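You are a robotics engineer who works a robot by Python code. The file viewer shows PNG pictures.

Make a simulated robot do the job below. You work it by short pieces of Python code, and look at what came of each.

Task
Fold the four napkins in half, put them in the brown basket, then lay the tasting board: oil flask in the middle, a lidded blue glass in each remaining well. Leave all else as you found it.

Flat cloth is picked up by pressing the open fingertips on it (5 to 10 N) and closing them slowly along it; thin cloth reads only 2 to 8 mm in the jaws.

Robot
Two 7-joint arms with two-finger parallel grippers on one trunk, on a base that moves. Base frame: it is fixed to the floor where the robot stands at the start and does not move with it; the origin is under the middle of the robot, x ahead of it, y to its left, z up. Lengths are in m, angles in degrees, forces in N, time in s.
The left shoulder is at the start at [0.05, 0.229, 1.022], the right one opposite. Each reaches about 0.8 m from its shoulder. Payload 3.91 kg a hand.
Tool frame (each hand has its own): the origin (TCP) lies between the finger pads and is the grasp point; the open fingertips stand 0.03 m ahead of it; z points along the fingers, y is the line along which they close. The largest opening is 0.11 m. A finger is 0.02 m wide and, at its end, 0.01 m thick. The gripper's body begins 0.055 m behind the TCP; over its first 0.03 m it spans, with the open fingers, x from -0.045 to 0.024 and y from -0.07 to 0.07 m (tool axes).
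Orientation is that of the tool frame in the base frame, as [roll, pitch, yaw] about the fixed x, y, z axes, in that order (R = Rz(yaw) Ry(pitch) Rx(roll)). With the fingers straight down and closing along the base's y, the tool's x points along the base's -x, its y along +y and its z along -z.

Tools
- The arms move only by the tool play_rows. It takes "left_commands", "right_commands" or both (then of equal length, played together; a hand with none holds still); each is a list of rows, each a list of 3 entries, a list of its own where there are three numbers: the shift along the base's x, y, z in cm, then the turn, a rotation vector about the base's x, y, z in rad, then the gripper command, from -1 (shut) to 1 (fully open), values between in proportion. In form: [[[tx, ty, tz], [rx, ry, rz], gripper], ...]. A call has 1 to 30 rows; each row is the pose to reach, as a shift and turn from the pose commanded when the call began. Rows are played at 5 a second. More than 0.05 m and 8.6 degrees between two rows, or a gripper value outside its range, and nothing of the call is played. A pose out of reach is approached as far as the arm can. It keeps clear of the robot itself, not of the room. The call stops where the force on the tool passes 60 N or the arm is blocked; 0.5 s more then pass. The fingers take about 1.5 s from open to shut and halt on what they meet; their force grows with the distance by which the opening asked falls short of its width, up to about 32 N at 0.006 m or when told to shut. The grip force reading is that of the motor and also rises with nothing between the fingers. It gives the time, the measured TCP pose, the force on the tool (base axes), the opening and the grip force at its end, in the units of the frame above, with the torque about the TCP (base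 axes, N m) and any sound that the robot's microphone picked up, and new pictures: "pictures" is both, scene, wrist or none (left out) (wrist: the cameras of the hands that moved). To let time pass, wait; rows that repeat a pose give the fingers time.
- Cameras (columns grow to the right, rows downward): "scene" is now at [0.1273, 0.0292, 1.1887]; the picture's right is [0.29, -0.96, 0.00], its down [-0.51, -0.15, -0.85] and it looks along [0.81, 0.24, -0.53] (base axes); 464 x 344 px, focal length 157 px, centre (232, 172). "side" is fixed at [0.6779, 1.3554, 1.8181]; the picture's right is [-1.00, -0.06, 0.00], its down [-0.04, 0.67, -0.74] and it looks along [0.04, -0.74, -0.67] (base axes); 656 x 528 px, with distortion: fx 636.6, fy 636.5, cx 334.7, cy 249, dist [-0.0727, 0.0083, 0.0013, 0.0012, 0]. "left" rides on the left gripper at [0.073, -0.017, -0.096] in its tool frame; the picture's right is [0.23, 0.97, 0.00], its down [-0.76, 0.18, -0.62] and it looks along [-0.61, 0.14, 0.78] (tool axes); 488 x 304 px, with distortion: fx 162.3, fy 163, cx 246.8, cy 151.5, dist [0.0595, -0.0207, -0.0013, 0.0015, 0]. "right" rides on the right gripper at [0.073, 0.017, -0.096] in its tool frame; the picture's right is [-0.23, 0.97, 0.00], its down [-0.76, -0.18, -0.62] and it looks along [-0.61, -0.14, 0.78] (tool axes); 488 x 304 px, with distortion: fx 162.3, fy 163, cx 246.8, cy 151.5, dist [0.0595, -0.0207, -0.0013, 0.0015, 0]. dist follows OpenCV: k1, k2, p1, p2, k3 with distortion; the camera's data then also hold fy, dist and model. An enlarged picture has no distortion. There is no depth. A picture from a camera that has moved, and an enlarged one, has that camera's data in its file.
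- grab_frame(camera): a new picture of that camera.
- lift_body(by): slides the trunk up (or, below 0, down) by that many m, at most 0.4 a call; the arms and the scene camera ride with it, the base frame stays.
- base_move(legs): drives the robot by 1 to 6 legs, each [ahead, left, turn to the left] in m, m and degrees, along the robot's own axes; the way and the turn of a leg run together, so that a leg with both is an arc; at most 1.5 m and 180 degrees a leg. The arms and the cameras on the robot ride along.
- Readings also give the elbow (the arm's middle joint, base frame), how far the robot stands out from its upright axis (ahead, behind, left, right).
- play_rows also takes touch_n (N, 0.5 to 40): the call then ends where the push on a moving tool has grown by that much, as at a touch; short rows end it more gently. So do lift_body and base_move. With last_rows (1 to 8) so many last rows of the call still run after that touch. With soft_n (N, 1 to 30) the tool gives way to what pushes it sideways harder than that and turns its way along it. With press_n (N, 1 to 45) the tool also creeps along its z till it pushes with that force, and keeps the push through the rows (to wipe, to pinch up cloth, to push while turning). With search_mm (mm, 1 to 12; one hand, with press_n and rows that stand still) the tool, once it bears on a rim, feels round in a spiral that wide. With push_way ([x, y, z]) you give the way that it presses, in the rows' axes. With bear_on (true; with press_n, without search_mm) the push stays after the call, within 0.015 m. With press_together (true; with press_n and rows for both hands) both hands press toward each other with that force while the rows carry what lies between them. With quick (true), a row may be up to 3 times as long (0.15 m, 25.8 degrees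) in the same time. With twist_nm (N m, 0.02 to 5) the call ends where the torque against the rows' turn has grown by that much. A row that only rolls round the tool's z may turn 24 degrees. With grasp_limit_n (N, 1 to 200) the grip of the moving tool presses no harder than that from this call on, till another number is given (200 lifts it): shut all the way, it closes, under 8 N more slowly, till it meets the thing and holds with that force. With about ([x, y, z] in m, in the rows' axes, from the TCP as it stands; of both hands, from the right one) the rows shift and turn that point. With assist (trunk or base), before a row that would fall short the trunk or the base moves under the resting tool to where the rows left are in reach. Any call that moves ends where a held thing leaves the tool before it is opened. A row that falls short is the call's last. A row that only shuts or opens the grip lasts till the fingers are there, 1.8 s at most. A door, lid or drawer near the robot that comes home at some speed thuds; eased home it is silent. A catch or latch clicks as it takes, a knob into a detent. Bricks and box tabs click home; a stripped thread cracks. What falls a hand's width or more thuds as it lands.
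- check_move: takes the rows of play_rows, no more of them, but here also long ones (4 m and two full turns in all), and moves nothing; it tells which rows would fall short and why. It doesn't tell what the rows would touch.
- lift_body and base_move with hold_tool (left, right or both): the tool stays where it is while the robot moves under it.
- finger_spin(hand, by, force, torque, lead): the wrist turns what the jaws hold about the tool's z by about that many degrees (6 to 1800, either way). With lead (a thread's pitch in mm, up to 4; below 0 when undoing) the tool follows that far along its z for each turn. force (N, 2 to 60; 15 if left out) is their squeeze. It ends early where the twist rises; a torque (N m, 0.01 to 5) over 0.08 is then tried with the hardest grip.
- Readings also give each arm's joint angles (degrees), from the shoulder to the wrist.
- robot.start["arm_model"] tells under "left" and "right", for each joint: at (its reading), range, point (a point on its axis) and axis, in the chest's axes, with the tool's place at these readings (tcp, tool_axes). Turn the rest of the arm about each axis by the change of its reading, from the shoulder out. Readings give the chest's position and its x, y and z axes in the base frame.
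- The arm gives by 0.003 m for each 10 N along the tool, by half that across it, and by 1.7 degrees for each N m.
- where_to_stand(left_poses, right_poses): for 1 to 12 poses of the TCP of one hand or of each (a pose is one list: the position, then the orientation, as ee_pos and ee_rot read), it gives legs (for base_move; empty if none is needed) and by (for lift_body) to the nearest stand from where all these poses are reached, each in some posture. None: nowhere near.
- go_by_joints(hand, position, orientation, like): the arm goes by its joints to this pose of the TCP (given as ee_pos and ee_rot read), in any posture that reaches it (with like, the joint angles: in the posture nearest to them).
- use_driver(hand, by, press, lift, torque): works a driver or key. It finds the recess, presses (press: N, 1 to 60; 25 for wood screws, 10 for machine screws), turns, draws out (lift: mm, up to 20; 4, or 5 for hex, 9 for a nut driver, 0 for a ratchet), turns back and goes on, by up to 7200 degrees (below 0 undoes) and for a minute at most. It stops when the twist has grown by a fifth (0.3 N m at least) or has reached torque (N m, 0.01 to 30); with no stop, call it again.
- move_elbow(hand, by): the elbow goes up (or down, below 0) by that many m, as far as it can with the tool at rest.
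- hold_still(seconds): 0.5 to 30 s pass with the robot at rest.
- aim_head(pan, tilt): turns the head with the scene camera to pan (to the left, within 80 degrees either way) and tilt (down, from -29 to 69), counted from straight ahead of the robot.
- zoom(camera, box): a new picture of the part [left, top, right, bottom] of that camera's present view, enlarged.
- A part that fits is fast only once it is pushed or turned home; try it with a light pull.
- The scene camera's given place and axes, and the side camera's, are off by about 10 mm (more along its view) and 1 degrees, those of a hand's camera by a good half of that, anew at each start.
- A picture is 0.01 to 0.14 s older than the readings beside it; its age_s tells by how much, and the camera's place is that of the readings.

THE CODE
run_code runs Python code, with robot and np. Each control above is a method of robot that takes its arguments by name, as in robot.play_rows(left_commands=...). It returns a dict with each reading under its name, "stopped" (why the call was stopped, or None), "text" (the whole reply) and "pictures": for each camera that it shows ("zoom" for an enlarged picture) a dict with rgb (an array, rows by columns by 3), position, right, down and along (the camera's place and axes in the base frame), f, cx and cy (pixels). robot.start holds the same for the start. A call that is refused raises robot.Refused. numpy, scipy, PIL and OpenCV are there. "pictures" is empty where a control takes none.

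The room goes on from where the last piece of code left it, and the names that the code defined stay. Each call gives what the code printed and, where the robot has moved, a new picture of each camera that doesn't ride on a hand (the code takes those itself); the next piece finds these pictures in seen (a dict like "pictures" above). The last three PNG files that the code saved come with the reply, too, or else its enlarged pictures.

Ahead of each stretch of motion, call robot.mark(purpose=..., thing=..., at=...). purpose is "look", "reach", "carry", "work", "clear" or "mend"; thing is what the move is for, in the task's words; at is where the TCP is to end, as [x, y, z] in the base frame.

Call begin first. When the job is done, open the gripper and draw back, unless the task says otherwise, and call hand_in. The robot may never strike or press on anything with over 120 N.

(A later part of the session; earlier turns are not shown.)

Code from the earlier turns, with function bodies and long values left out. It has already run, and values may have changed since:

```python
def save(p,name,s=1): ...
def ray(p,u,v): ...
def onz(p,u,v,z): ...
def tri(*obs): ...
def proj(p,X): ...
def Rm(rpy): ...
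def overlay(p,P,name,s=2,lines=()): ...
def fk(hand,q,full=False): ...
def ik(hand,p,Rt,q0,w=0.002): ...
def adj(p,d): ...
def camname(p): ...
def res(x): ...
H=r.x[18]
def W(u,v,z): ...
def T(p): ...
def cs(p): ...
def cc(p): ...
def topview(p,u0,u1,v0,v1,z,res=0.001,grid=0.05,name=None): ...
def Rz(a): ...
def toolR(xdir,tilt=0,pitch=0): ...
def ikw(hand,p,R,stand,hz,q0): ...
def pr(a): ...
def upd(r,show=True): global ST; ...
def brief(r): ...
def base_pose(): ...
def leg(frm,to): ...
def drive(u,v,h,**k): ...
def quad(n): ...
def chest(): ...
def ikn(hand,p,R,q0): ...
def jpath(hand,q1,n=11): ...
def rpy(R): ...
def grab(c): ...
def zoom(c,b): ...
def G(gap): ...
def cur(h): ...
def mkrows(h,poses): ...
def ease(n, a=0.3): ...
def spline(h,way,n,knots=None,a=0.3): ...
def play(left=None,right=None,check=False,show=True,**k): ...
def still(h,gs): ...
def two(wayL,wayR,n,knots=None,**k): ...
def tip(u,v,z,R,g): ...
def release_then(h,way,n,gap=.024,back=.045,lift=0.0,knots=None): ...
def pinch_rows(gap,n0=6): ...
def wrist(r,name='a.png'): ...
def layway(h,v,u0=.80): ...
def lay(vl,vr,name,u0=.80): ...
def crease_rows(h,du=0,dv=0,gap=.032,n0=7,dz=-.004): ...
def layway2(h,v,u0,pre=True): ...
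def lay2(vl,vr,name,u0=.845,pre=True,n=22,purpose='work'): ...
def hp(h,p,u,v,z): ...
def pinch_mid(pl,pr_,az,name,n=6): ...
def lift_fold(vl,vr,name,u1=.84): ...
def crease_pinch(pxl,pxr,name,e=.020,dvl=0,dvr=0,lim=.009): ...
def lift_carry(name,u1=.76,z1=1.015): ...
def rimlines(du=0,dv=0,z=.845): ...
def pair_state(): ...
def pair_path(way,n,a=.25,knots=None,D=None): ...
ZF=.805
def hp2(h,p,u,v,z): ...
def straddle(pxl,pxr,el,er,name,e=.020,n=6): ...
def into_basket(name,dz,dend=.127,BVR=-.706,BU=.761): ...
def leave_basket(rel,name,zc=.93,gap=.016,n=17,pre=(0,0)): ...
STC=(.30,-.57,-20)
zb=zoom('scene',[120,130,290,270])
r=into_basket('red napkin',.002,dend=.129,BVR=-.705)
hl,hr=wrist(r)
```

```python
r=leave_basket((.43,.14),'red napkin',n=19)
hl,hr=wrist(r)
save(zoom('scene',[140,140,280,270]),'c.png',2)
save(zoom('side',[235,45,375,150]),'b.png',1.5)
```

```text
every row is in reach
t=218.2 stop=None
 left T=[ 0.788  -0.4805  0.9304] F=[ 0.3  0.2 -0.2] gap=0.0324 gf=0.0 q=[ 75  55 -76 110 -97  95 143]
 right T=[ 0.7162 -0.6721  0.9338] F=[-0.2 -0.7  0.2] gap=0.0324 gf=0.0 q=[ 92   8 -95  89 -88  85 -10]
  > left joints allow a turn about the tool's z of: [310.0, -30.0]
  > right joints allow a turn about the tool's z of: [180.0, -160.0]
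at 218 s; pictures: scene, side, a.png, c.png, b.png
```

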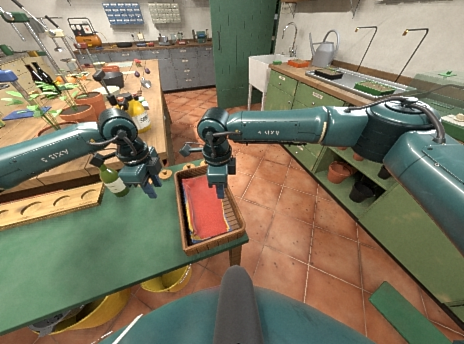

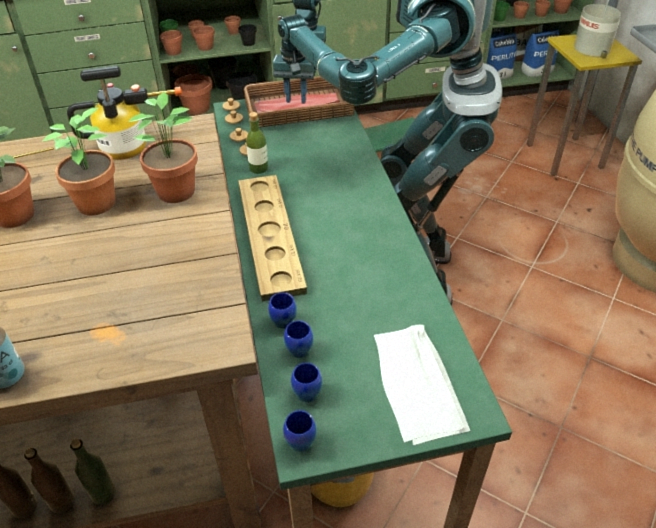

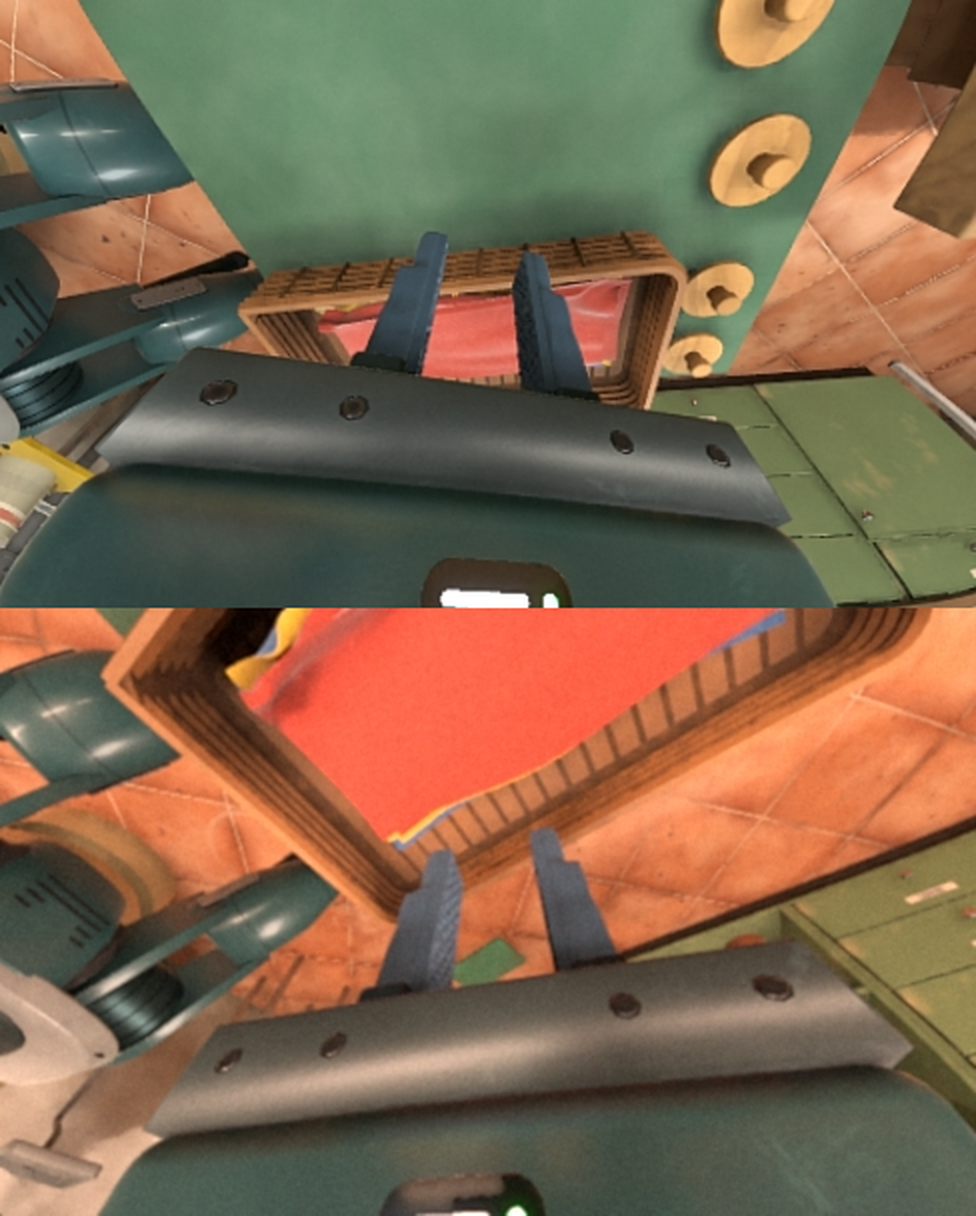

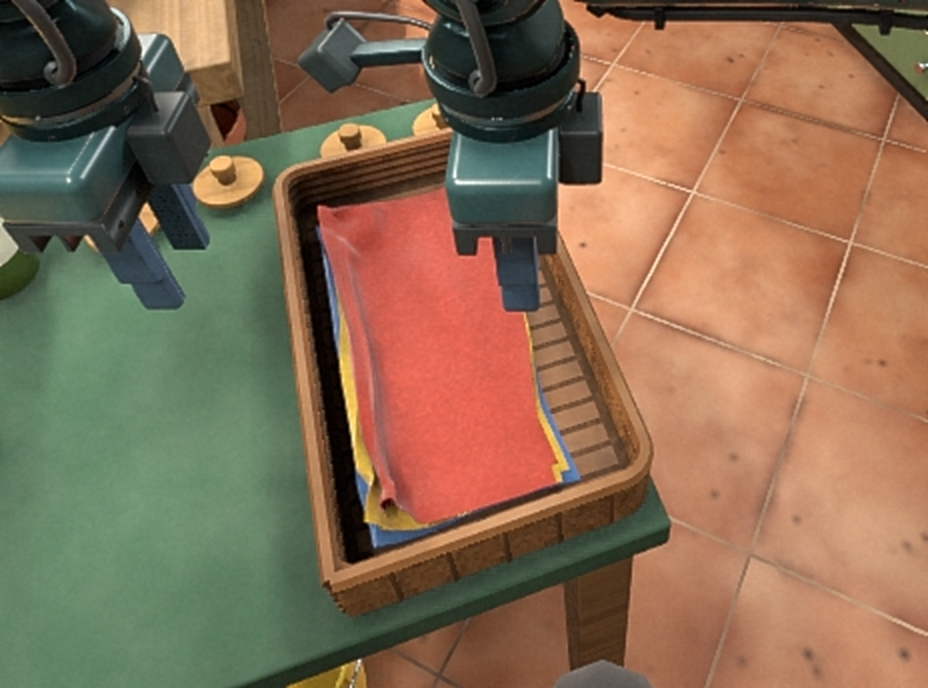

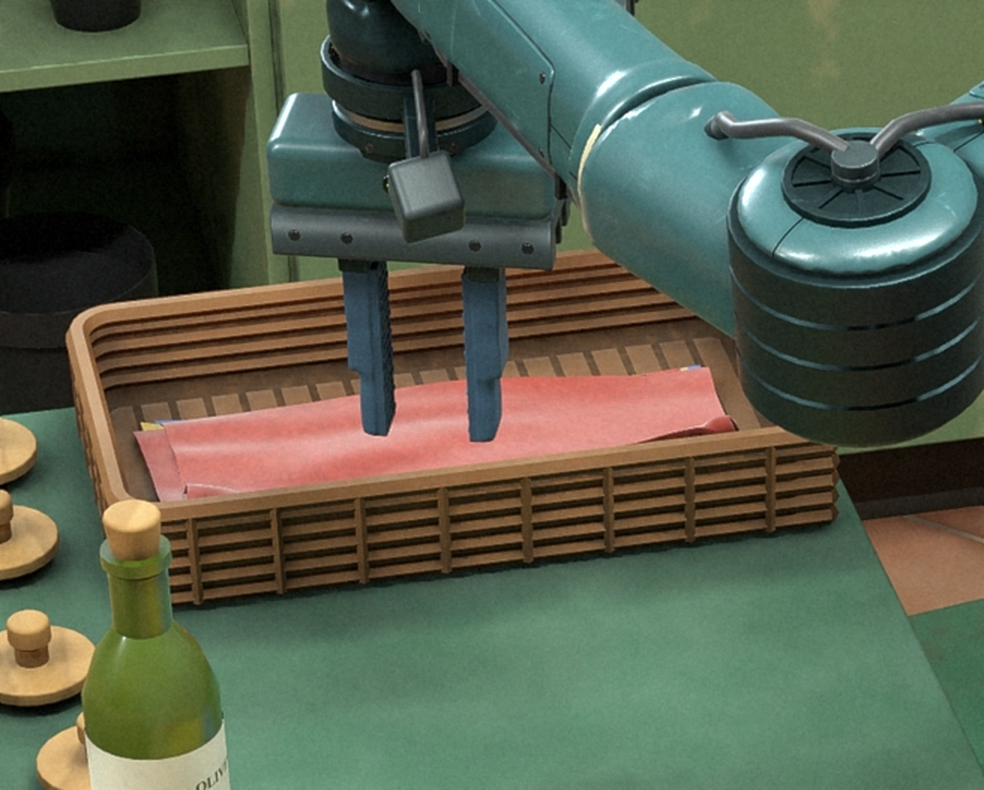

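```python
robot.mark(purpose='reach',thing='white napkin',at=list(W(.672,.54,.83)))
r=drive(.241,.30,0)
hl=grab('left');hr=grab('right');wrist({'pictures':{'left':hl,'right':hr}})
zs=zoom('scene',[145,165,245,235]);topview(cc(zs),.62,.83,.28,.60,H+.004,res=.00035,grid=.02,name='b.png')
zb=zoom('side',[235,65,365,135]);save(zb,'c.png',1.5)
```

```text
leg [-0.209  0.842 20.   ]
t=226.1 stop=None
 left T=[0.6819 0.5333 0.9305] F=[ 0.2  0.3 -0.2] gap=0.0324 gf=0.1 q=[ 75  55 -76 110 -97  95 143]
 right T=[0.6764 0.3292 0.9339] F=[-0.1 -0.7 -0.3] gap=0.0324 gf=0.1 q=[ 92   8 -95  89 -88  85  -9]
base [ 0.2511  0.2976 -1.2   ] chest [0.1518, 0.3554, 1.1408]
at 226 s; pictures: scene, side, a.png, b.png, c.png
```

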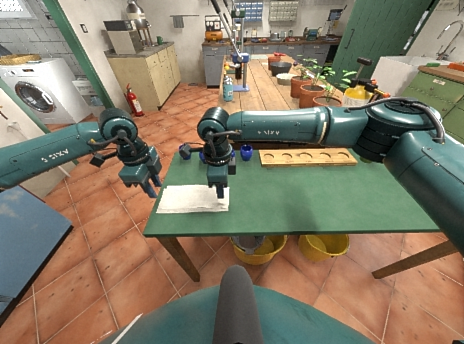

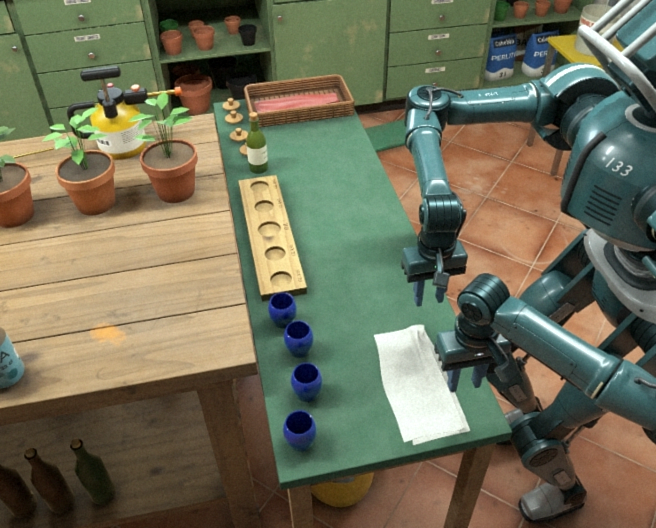

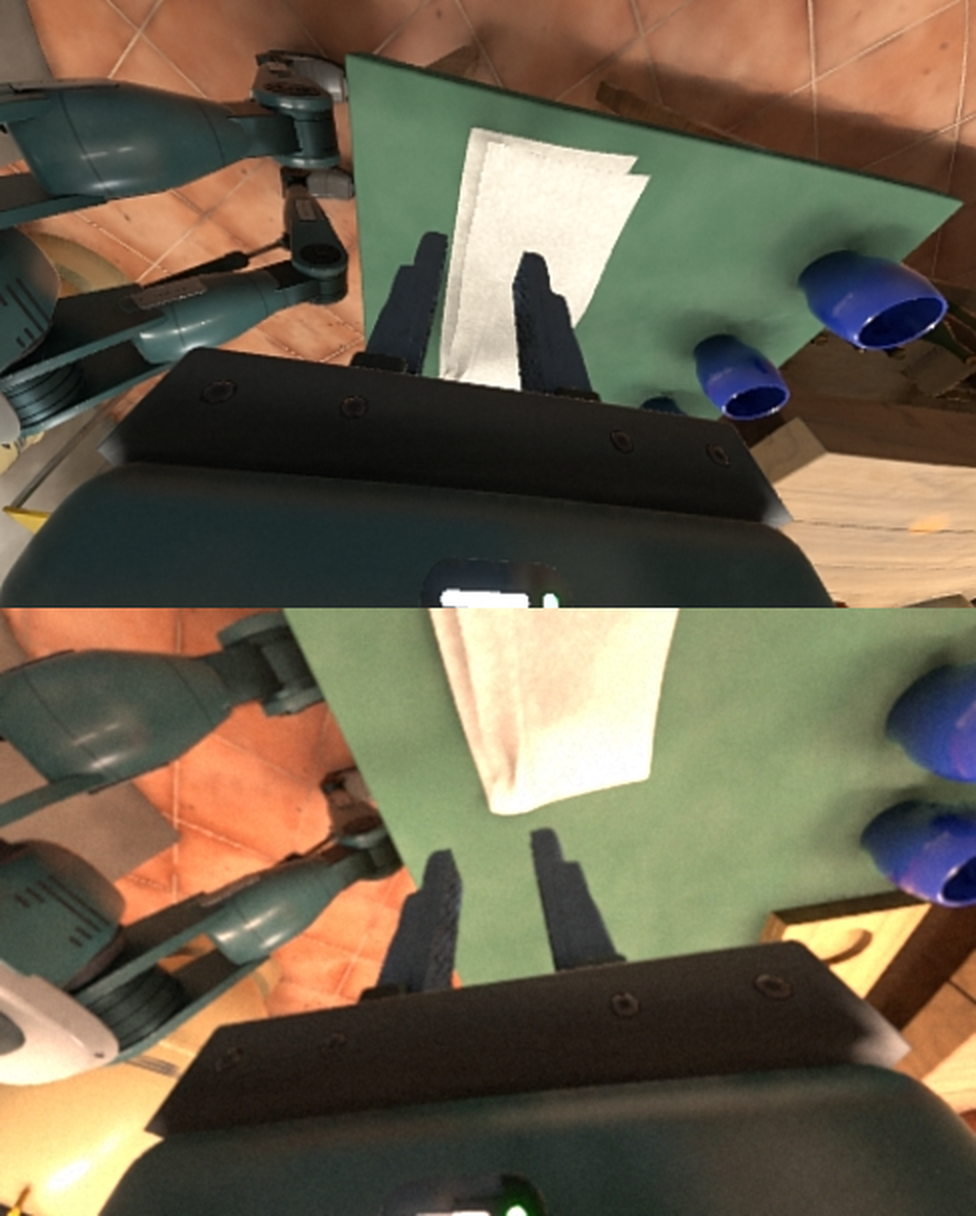

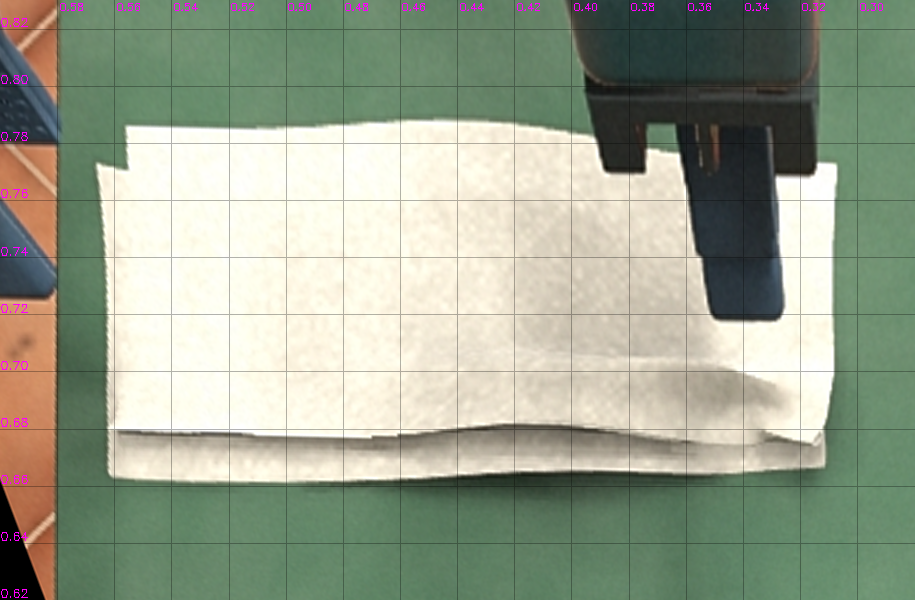

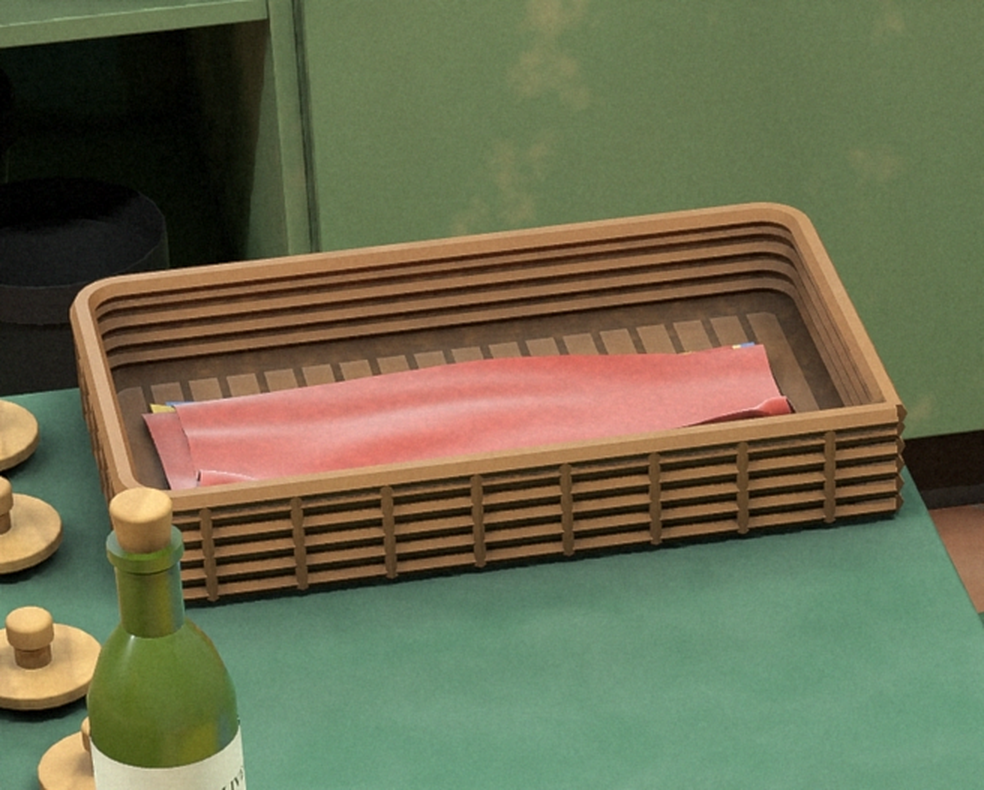

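```python
r=straddle((467,157),(487,788),(510,135),(540,798),'white napkin',e=.023)
hl,hr=wrist(r)
```

```text
[0.6669 0.5513 0.805 ] [0.6718 0.3301 0.808 ] 0.5684357486910615 0.31413147497139365
(np.float64(0.673880197142062), np.float64(0.5447836118312276)) (np.float64(0.6787706199933631), np.float64(0.33778361183122757))
t=227.7 stop=None
 left T=[0.6739 0.5452 0.852 ] F=[0.2 0.1 0.2] gap=0.0324 gf=0.1 q=[  66   57  -79  109 -105   86  144]
 right T=[0.6788 0.3375 0.856 ] F=[-0.  -0.5  0.2] gap=0.0324 gf=0.0 q=[  84    5 -100   84  -95   79  -13]
  > left joints allow a turn about the tool's z of: [310.0, -30.0]
  > right joints allow a turn about the tool's z of: [200.0, -160.0]
at 228 s; pictures: scene, side, a.png
```

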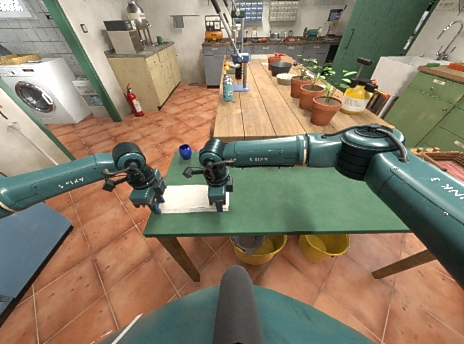

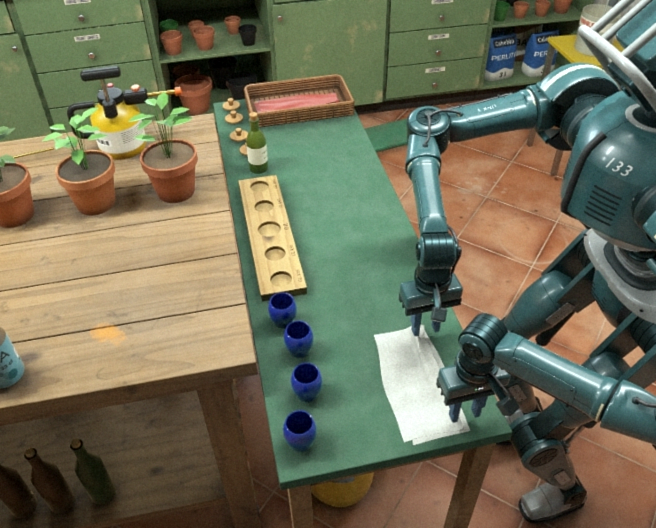

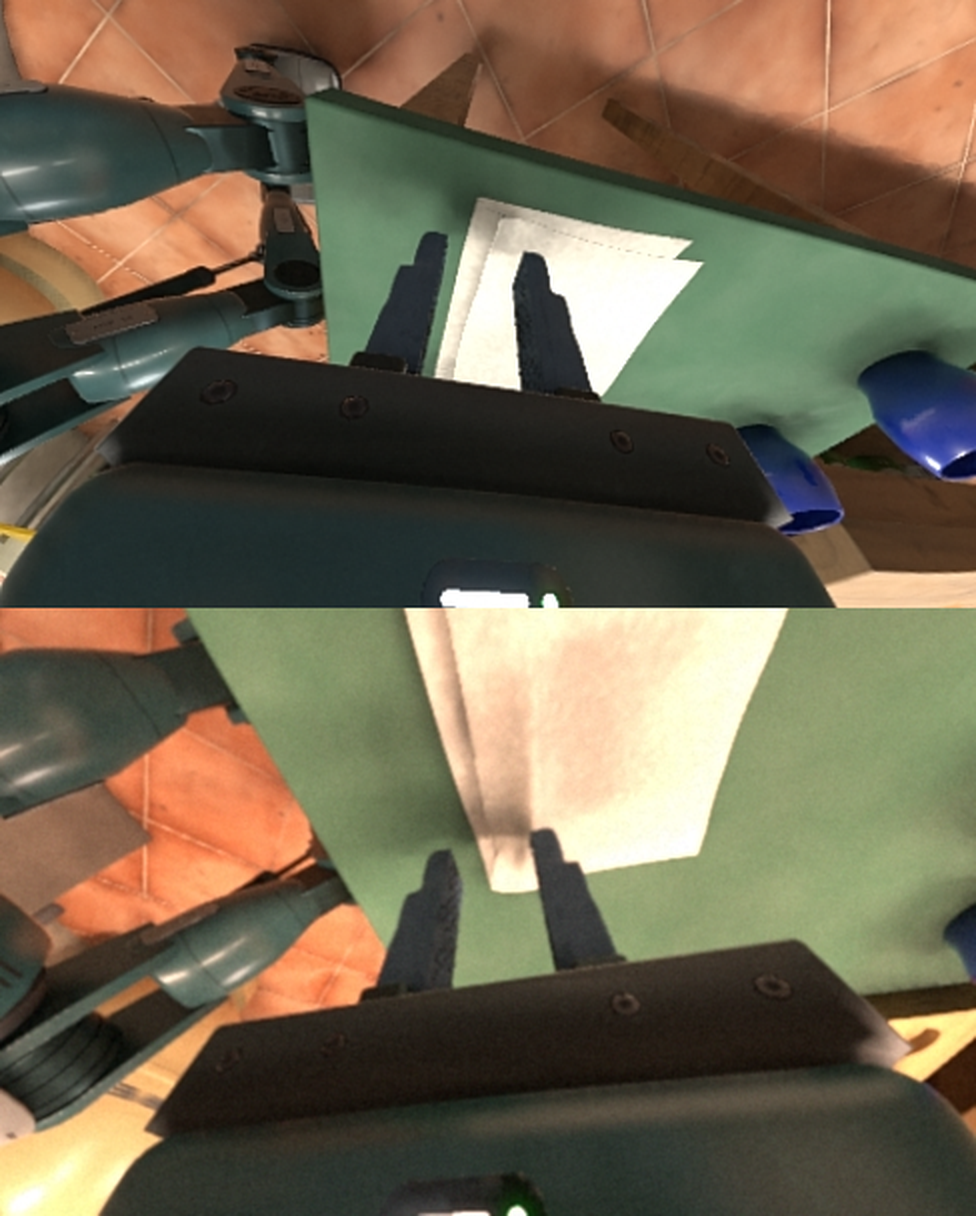

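```python
r=crease_pinch((469,226),(476,835),'white napkin',e=.022)
hl,hr=wrist(r)
assert r['stopped'] is None and r['left_finger_gap']>.0012 and r['right_finger_gap']>.0012
r=lift_carry('white napkin',u1=.745)
hl,hr=wrist(r,'d.png')
save(zoom('scene',[115,105,255,215]),'c.png',2)
save(zoom('side',[340,260,520,430]),'b.png',1.5)
```

```text
[0.6659 0.5527 0.804 ] [0.6708 0.3433 0.808 ] -0.002025583925801322 -0.002002770321627212
t=231.3 stop=None
 left T=[0.6853 0.544  0.8306] F=[-2.3 -1.3  5.2] gap=0.0022 gf=32.3 q=[  65   54  -80  104 -107   84  142]
 right T=[0.6887 0.3389 0.8341] F=[-4.4 -0.6  8.3] gap=0.0029 gf=8.1 q=[  82    4 -101   79  -96   77  -16]
  > left joints allow a turn about the tool's z of: [310.0, -30.0]
  > right joints allow a turn about the tool's z of: [190.0, -150.0]
t=234.4 stop=None
 left T=[0.7456 0.5446 1.0127] F=[-0.1 -0.6  0.5] gap=0.0022 gf=32.1 q=[ 84  48 -70  93 -94 105 135]
 right T=[0.7473 0.3387 1.0158] F=[-0.2  0.3  0.1] gap=0.0026 gf=6.8 q=[ 98   1 -90  66 -83  94 -26]
  > left joints allow a turn about the tool's z of: [300.0, -30.0]
  > right joints allow a turn about the tool's z of: [200.0, -140.0]
at 235 s; pictures: scene, side, d.png, c.png, b.png
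```

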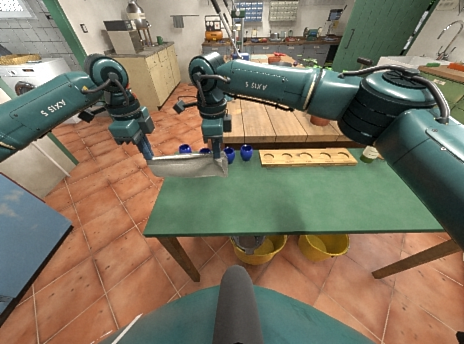

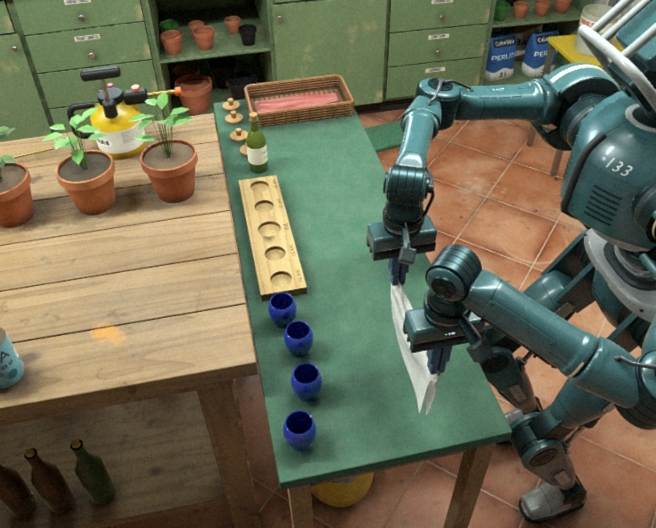

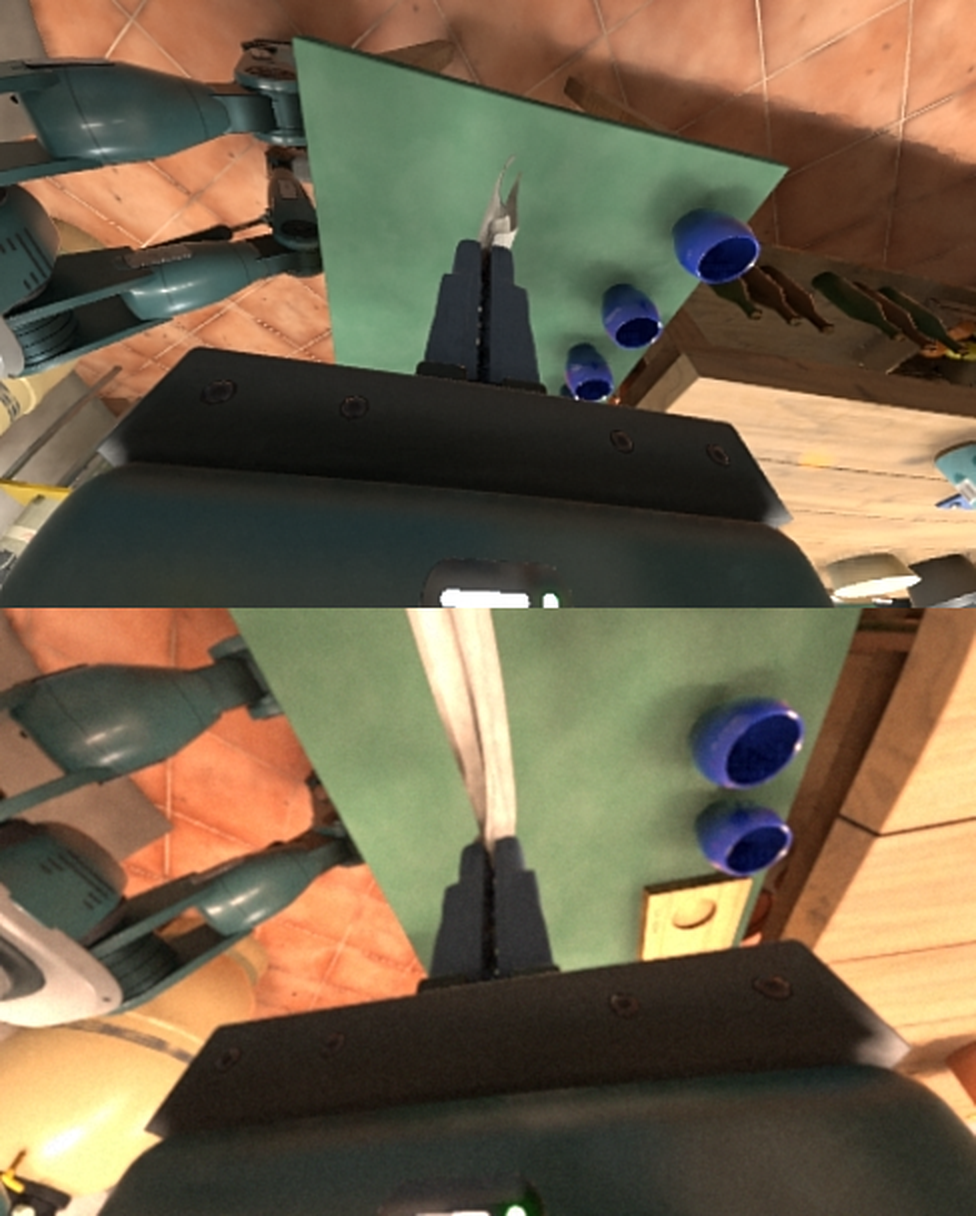

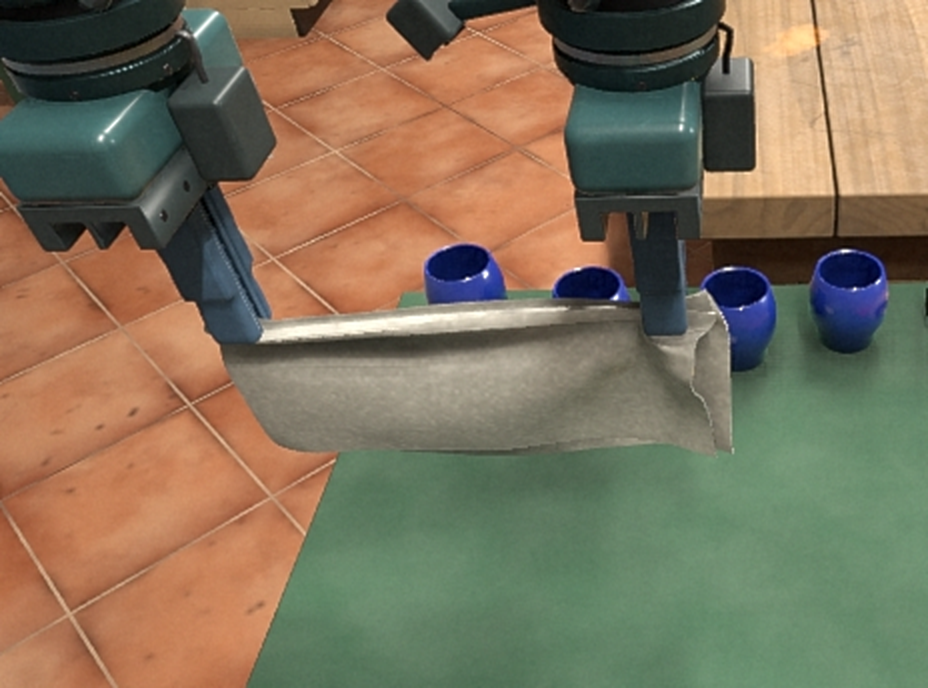

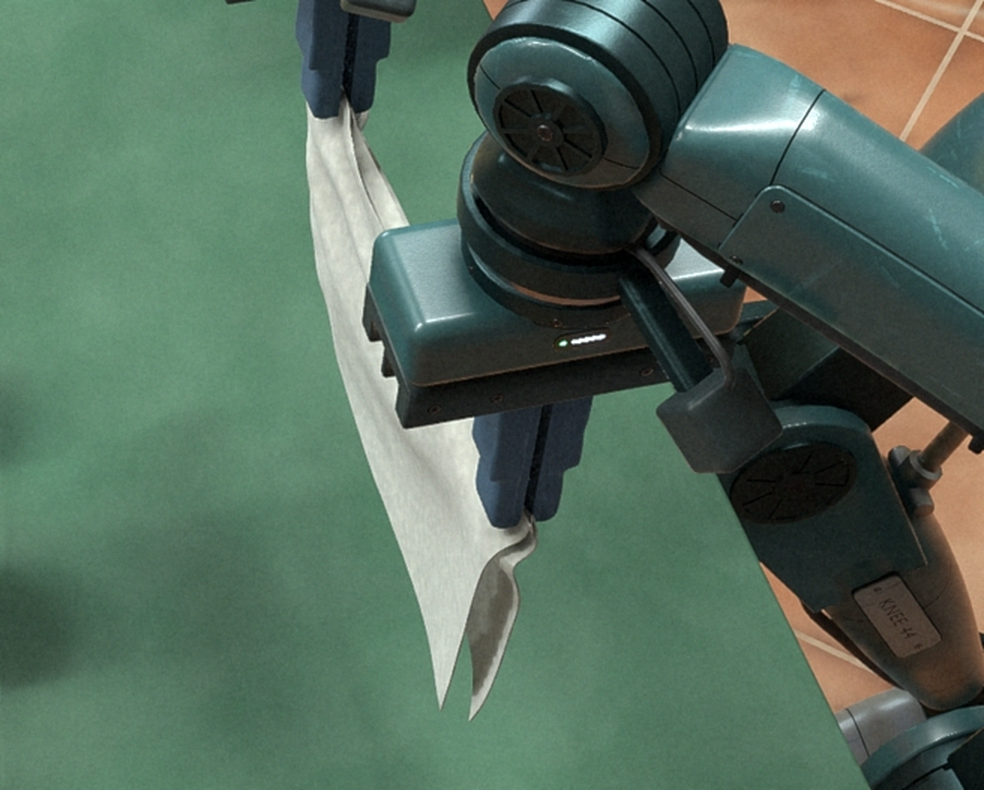

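```python
STC=(.30,-.575,-20)
robot.mark(purpose='carry',thing='white napkin',at=list(W(.8625,-.565,.87)))
r=drive(*STC)
zb=zoom('scene',[120,130,290,270]);save(zb,'c.png',2)
topview(cc(zb),.58,.95,-.76,-.50,.845,res=.0004,grid=.02,name='b.png')
hl=grab('left');hr=grab('right');wrist({'pictures':{'left':hl,'right':hr}});print(pair_state())
```

```text
leg [  0.21   -0.853 -18.8  ]
t=242.6 stop=None
 left T=[ 0.8567 -0.4987  1.0128] F=[ 0.1 -0.2  0.2] gap=0.0022 gf=32.2 q=[ 84  48 -70  93 -94 105 135]
 right T=[ 0.7927 -0.695   1.0157] F=[0.1 0.1 0.2] gap=0.0026 gf=7.3 q=[ 98   1 -90  66 -83  94 -25]
base [  0.309   -0.5722 -19.4   ] chest [0.4565, -0.4646, 1.141]
(array([ 0.8248, -0.597 ,  0.9843, 71.9295, -0.2967]), np.float64(0.20636250481370247))
at 243 s; pictures: scene, side, c.png, b.png, a.png
```

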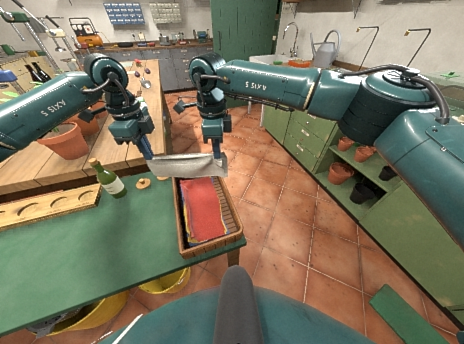

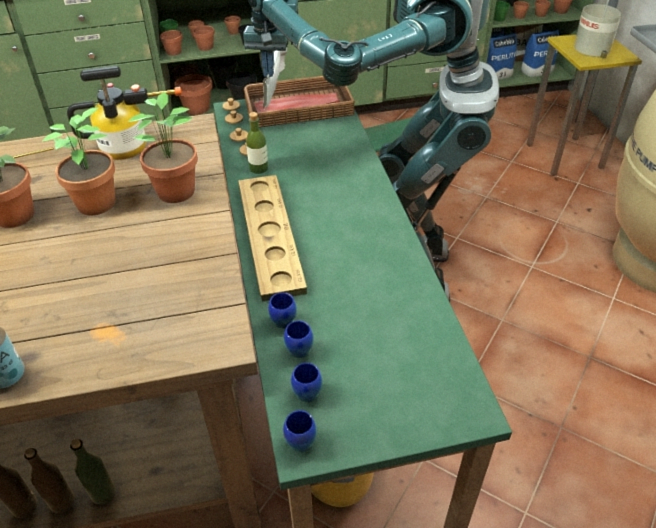

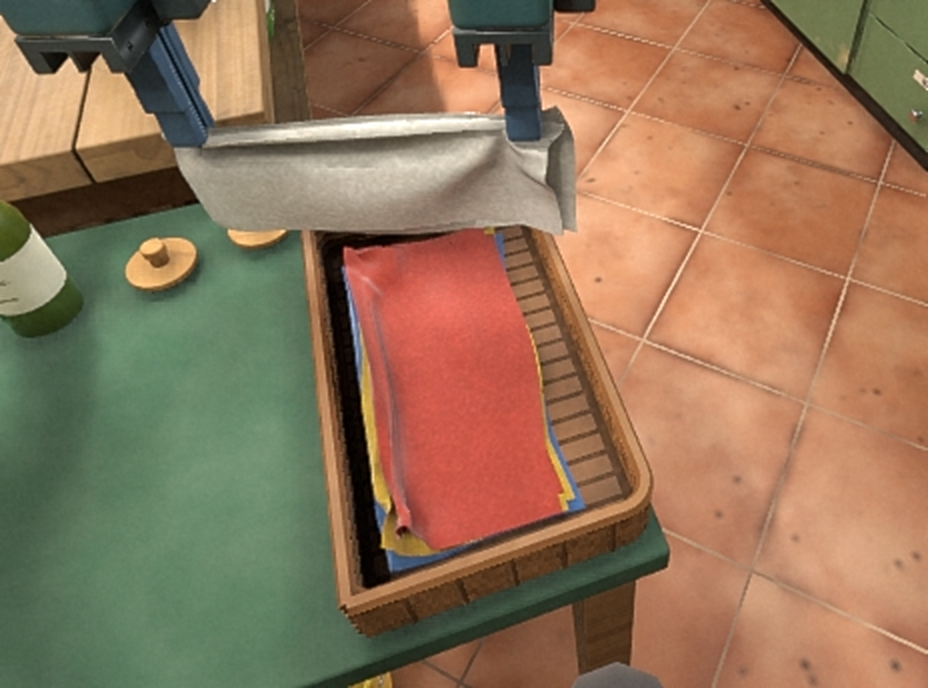

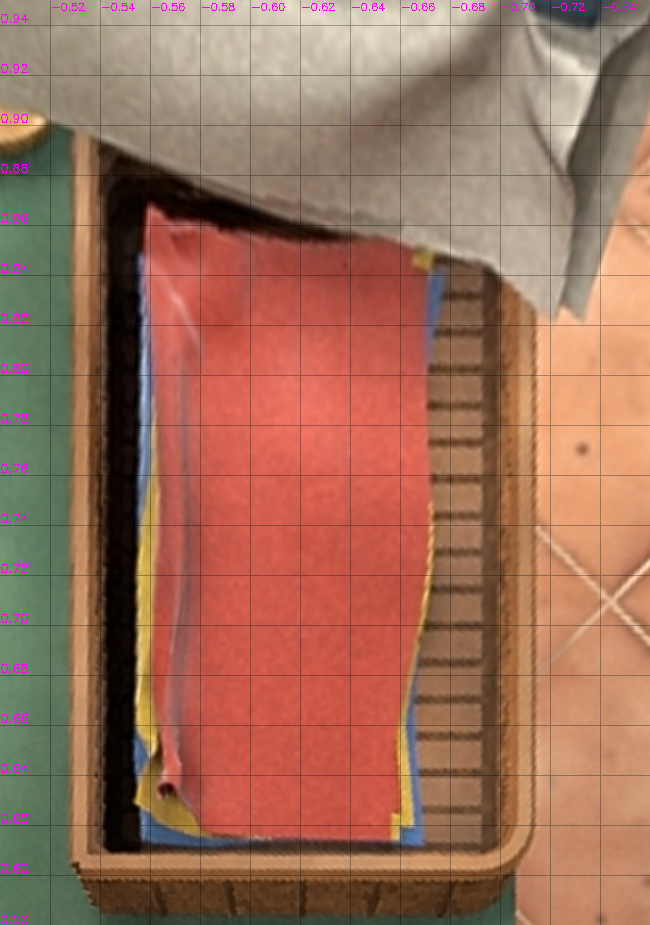

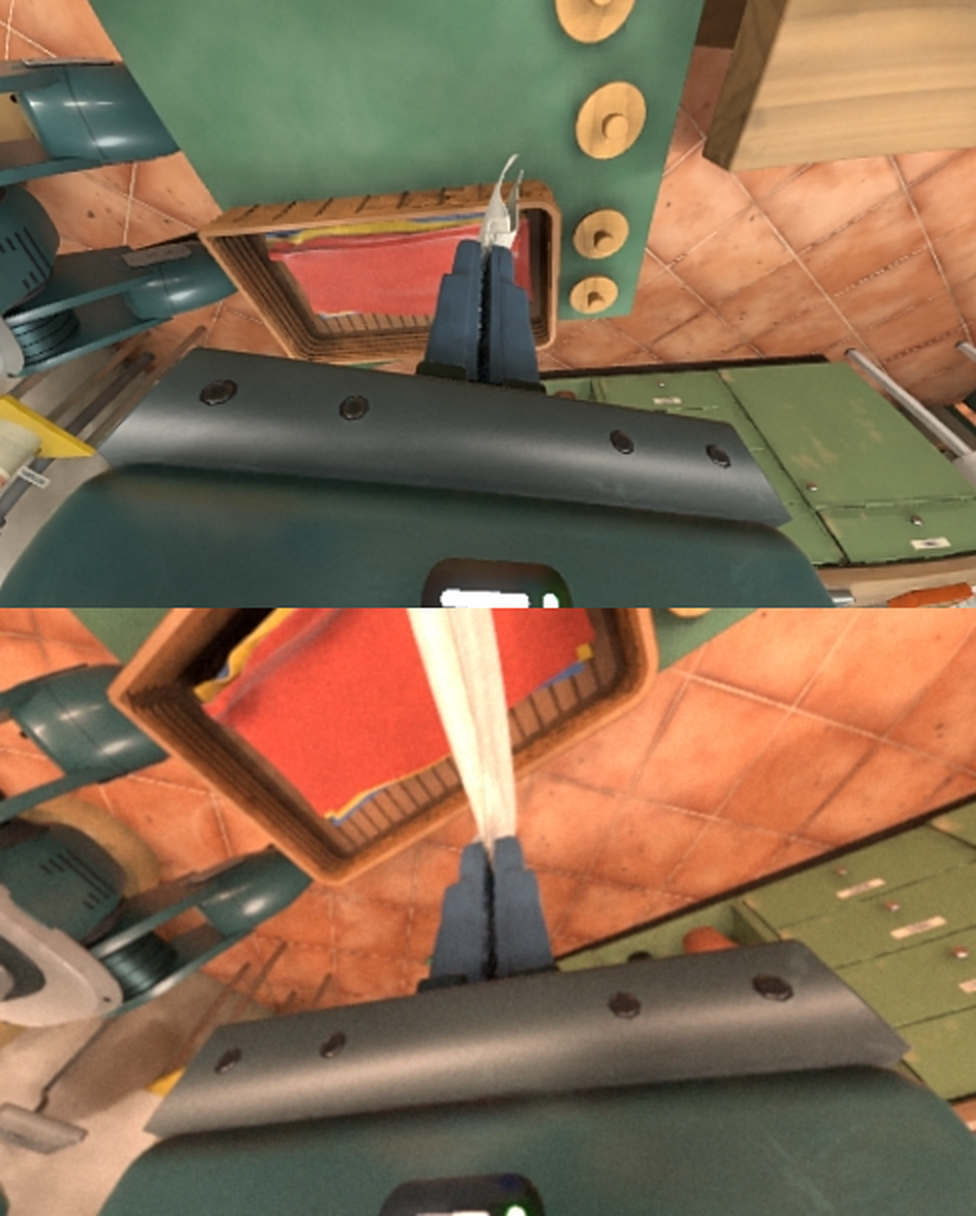

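```python
s0,D=pair_state();BU=.760;BVR=-.706
a,b=pair_path([[(s0[0]+BU*2)/3,min(s0[1],BVR-.02),.98,s0[3]*.3,-1],[BU,BVR-.045,.965,2,-3],[BU,BVR-.04,ZF+.13,0,-4]],18,D=D,knots=[0,.58,.86,1],a=.25)
c=play(a,b,check=True);assert 'every row' in c['text']
robot.mark(purpose='carry',thing='white napkin',at=list(W(BU+D/2,BVR+.132,ZF+.06)))
r=play(a,b,show=False);assert r['stopped'] is None
P=[(.012,.106,-7),(.055,.088,-11),(.089,.067,-15),(.113,.047,-18),(.123,.032,-20)]
a,b=pair_path([[BU,BVR+d,ZF+hh,0,tl] for d,hh,tl in P],16,a=.2,D=D)
c=play(a,b,check=True);assert 'every row' in c['text']
r=play(a,b,pictures='wrist');print(pair_state())
hl,hr=wrist(r)
save(zoom('scene',[140,140,280,270]),'c.png',2)
save(zoom('side',[235,45,375,150]),'b.png',1.5)
```

```text
every row is in reach
every row is in reach
t=251.2 stop=None
 left T=[ 0.8627 -0.5721  0.8626] F=[-2.5  0.2  0.6] gap=0.0022 gf=32.2 q=[ 68  45 -75  88 -96  71  59]
 right T=[ 0.6567 -0.5719  0.8669] F=[ 2.5 -0.8  0.1] gap=0.0026 gf=7.0 q=[  90  -20 -108   79  -91   93   80]
  > left joints allow a turn about the tool's z of: [230.0, -110.0]
  > right joints allow a turn about the tool's z of: [90.0, -250.0]
(array([  0.7597,  -0.5823,   0.8366,   0.0489, -19.5981]), np.float64(0.20583966283899197))
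at 251 s; pictures: scene, side, a.png, c.png, b.png
```

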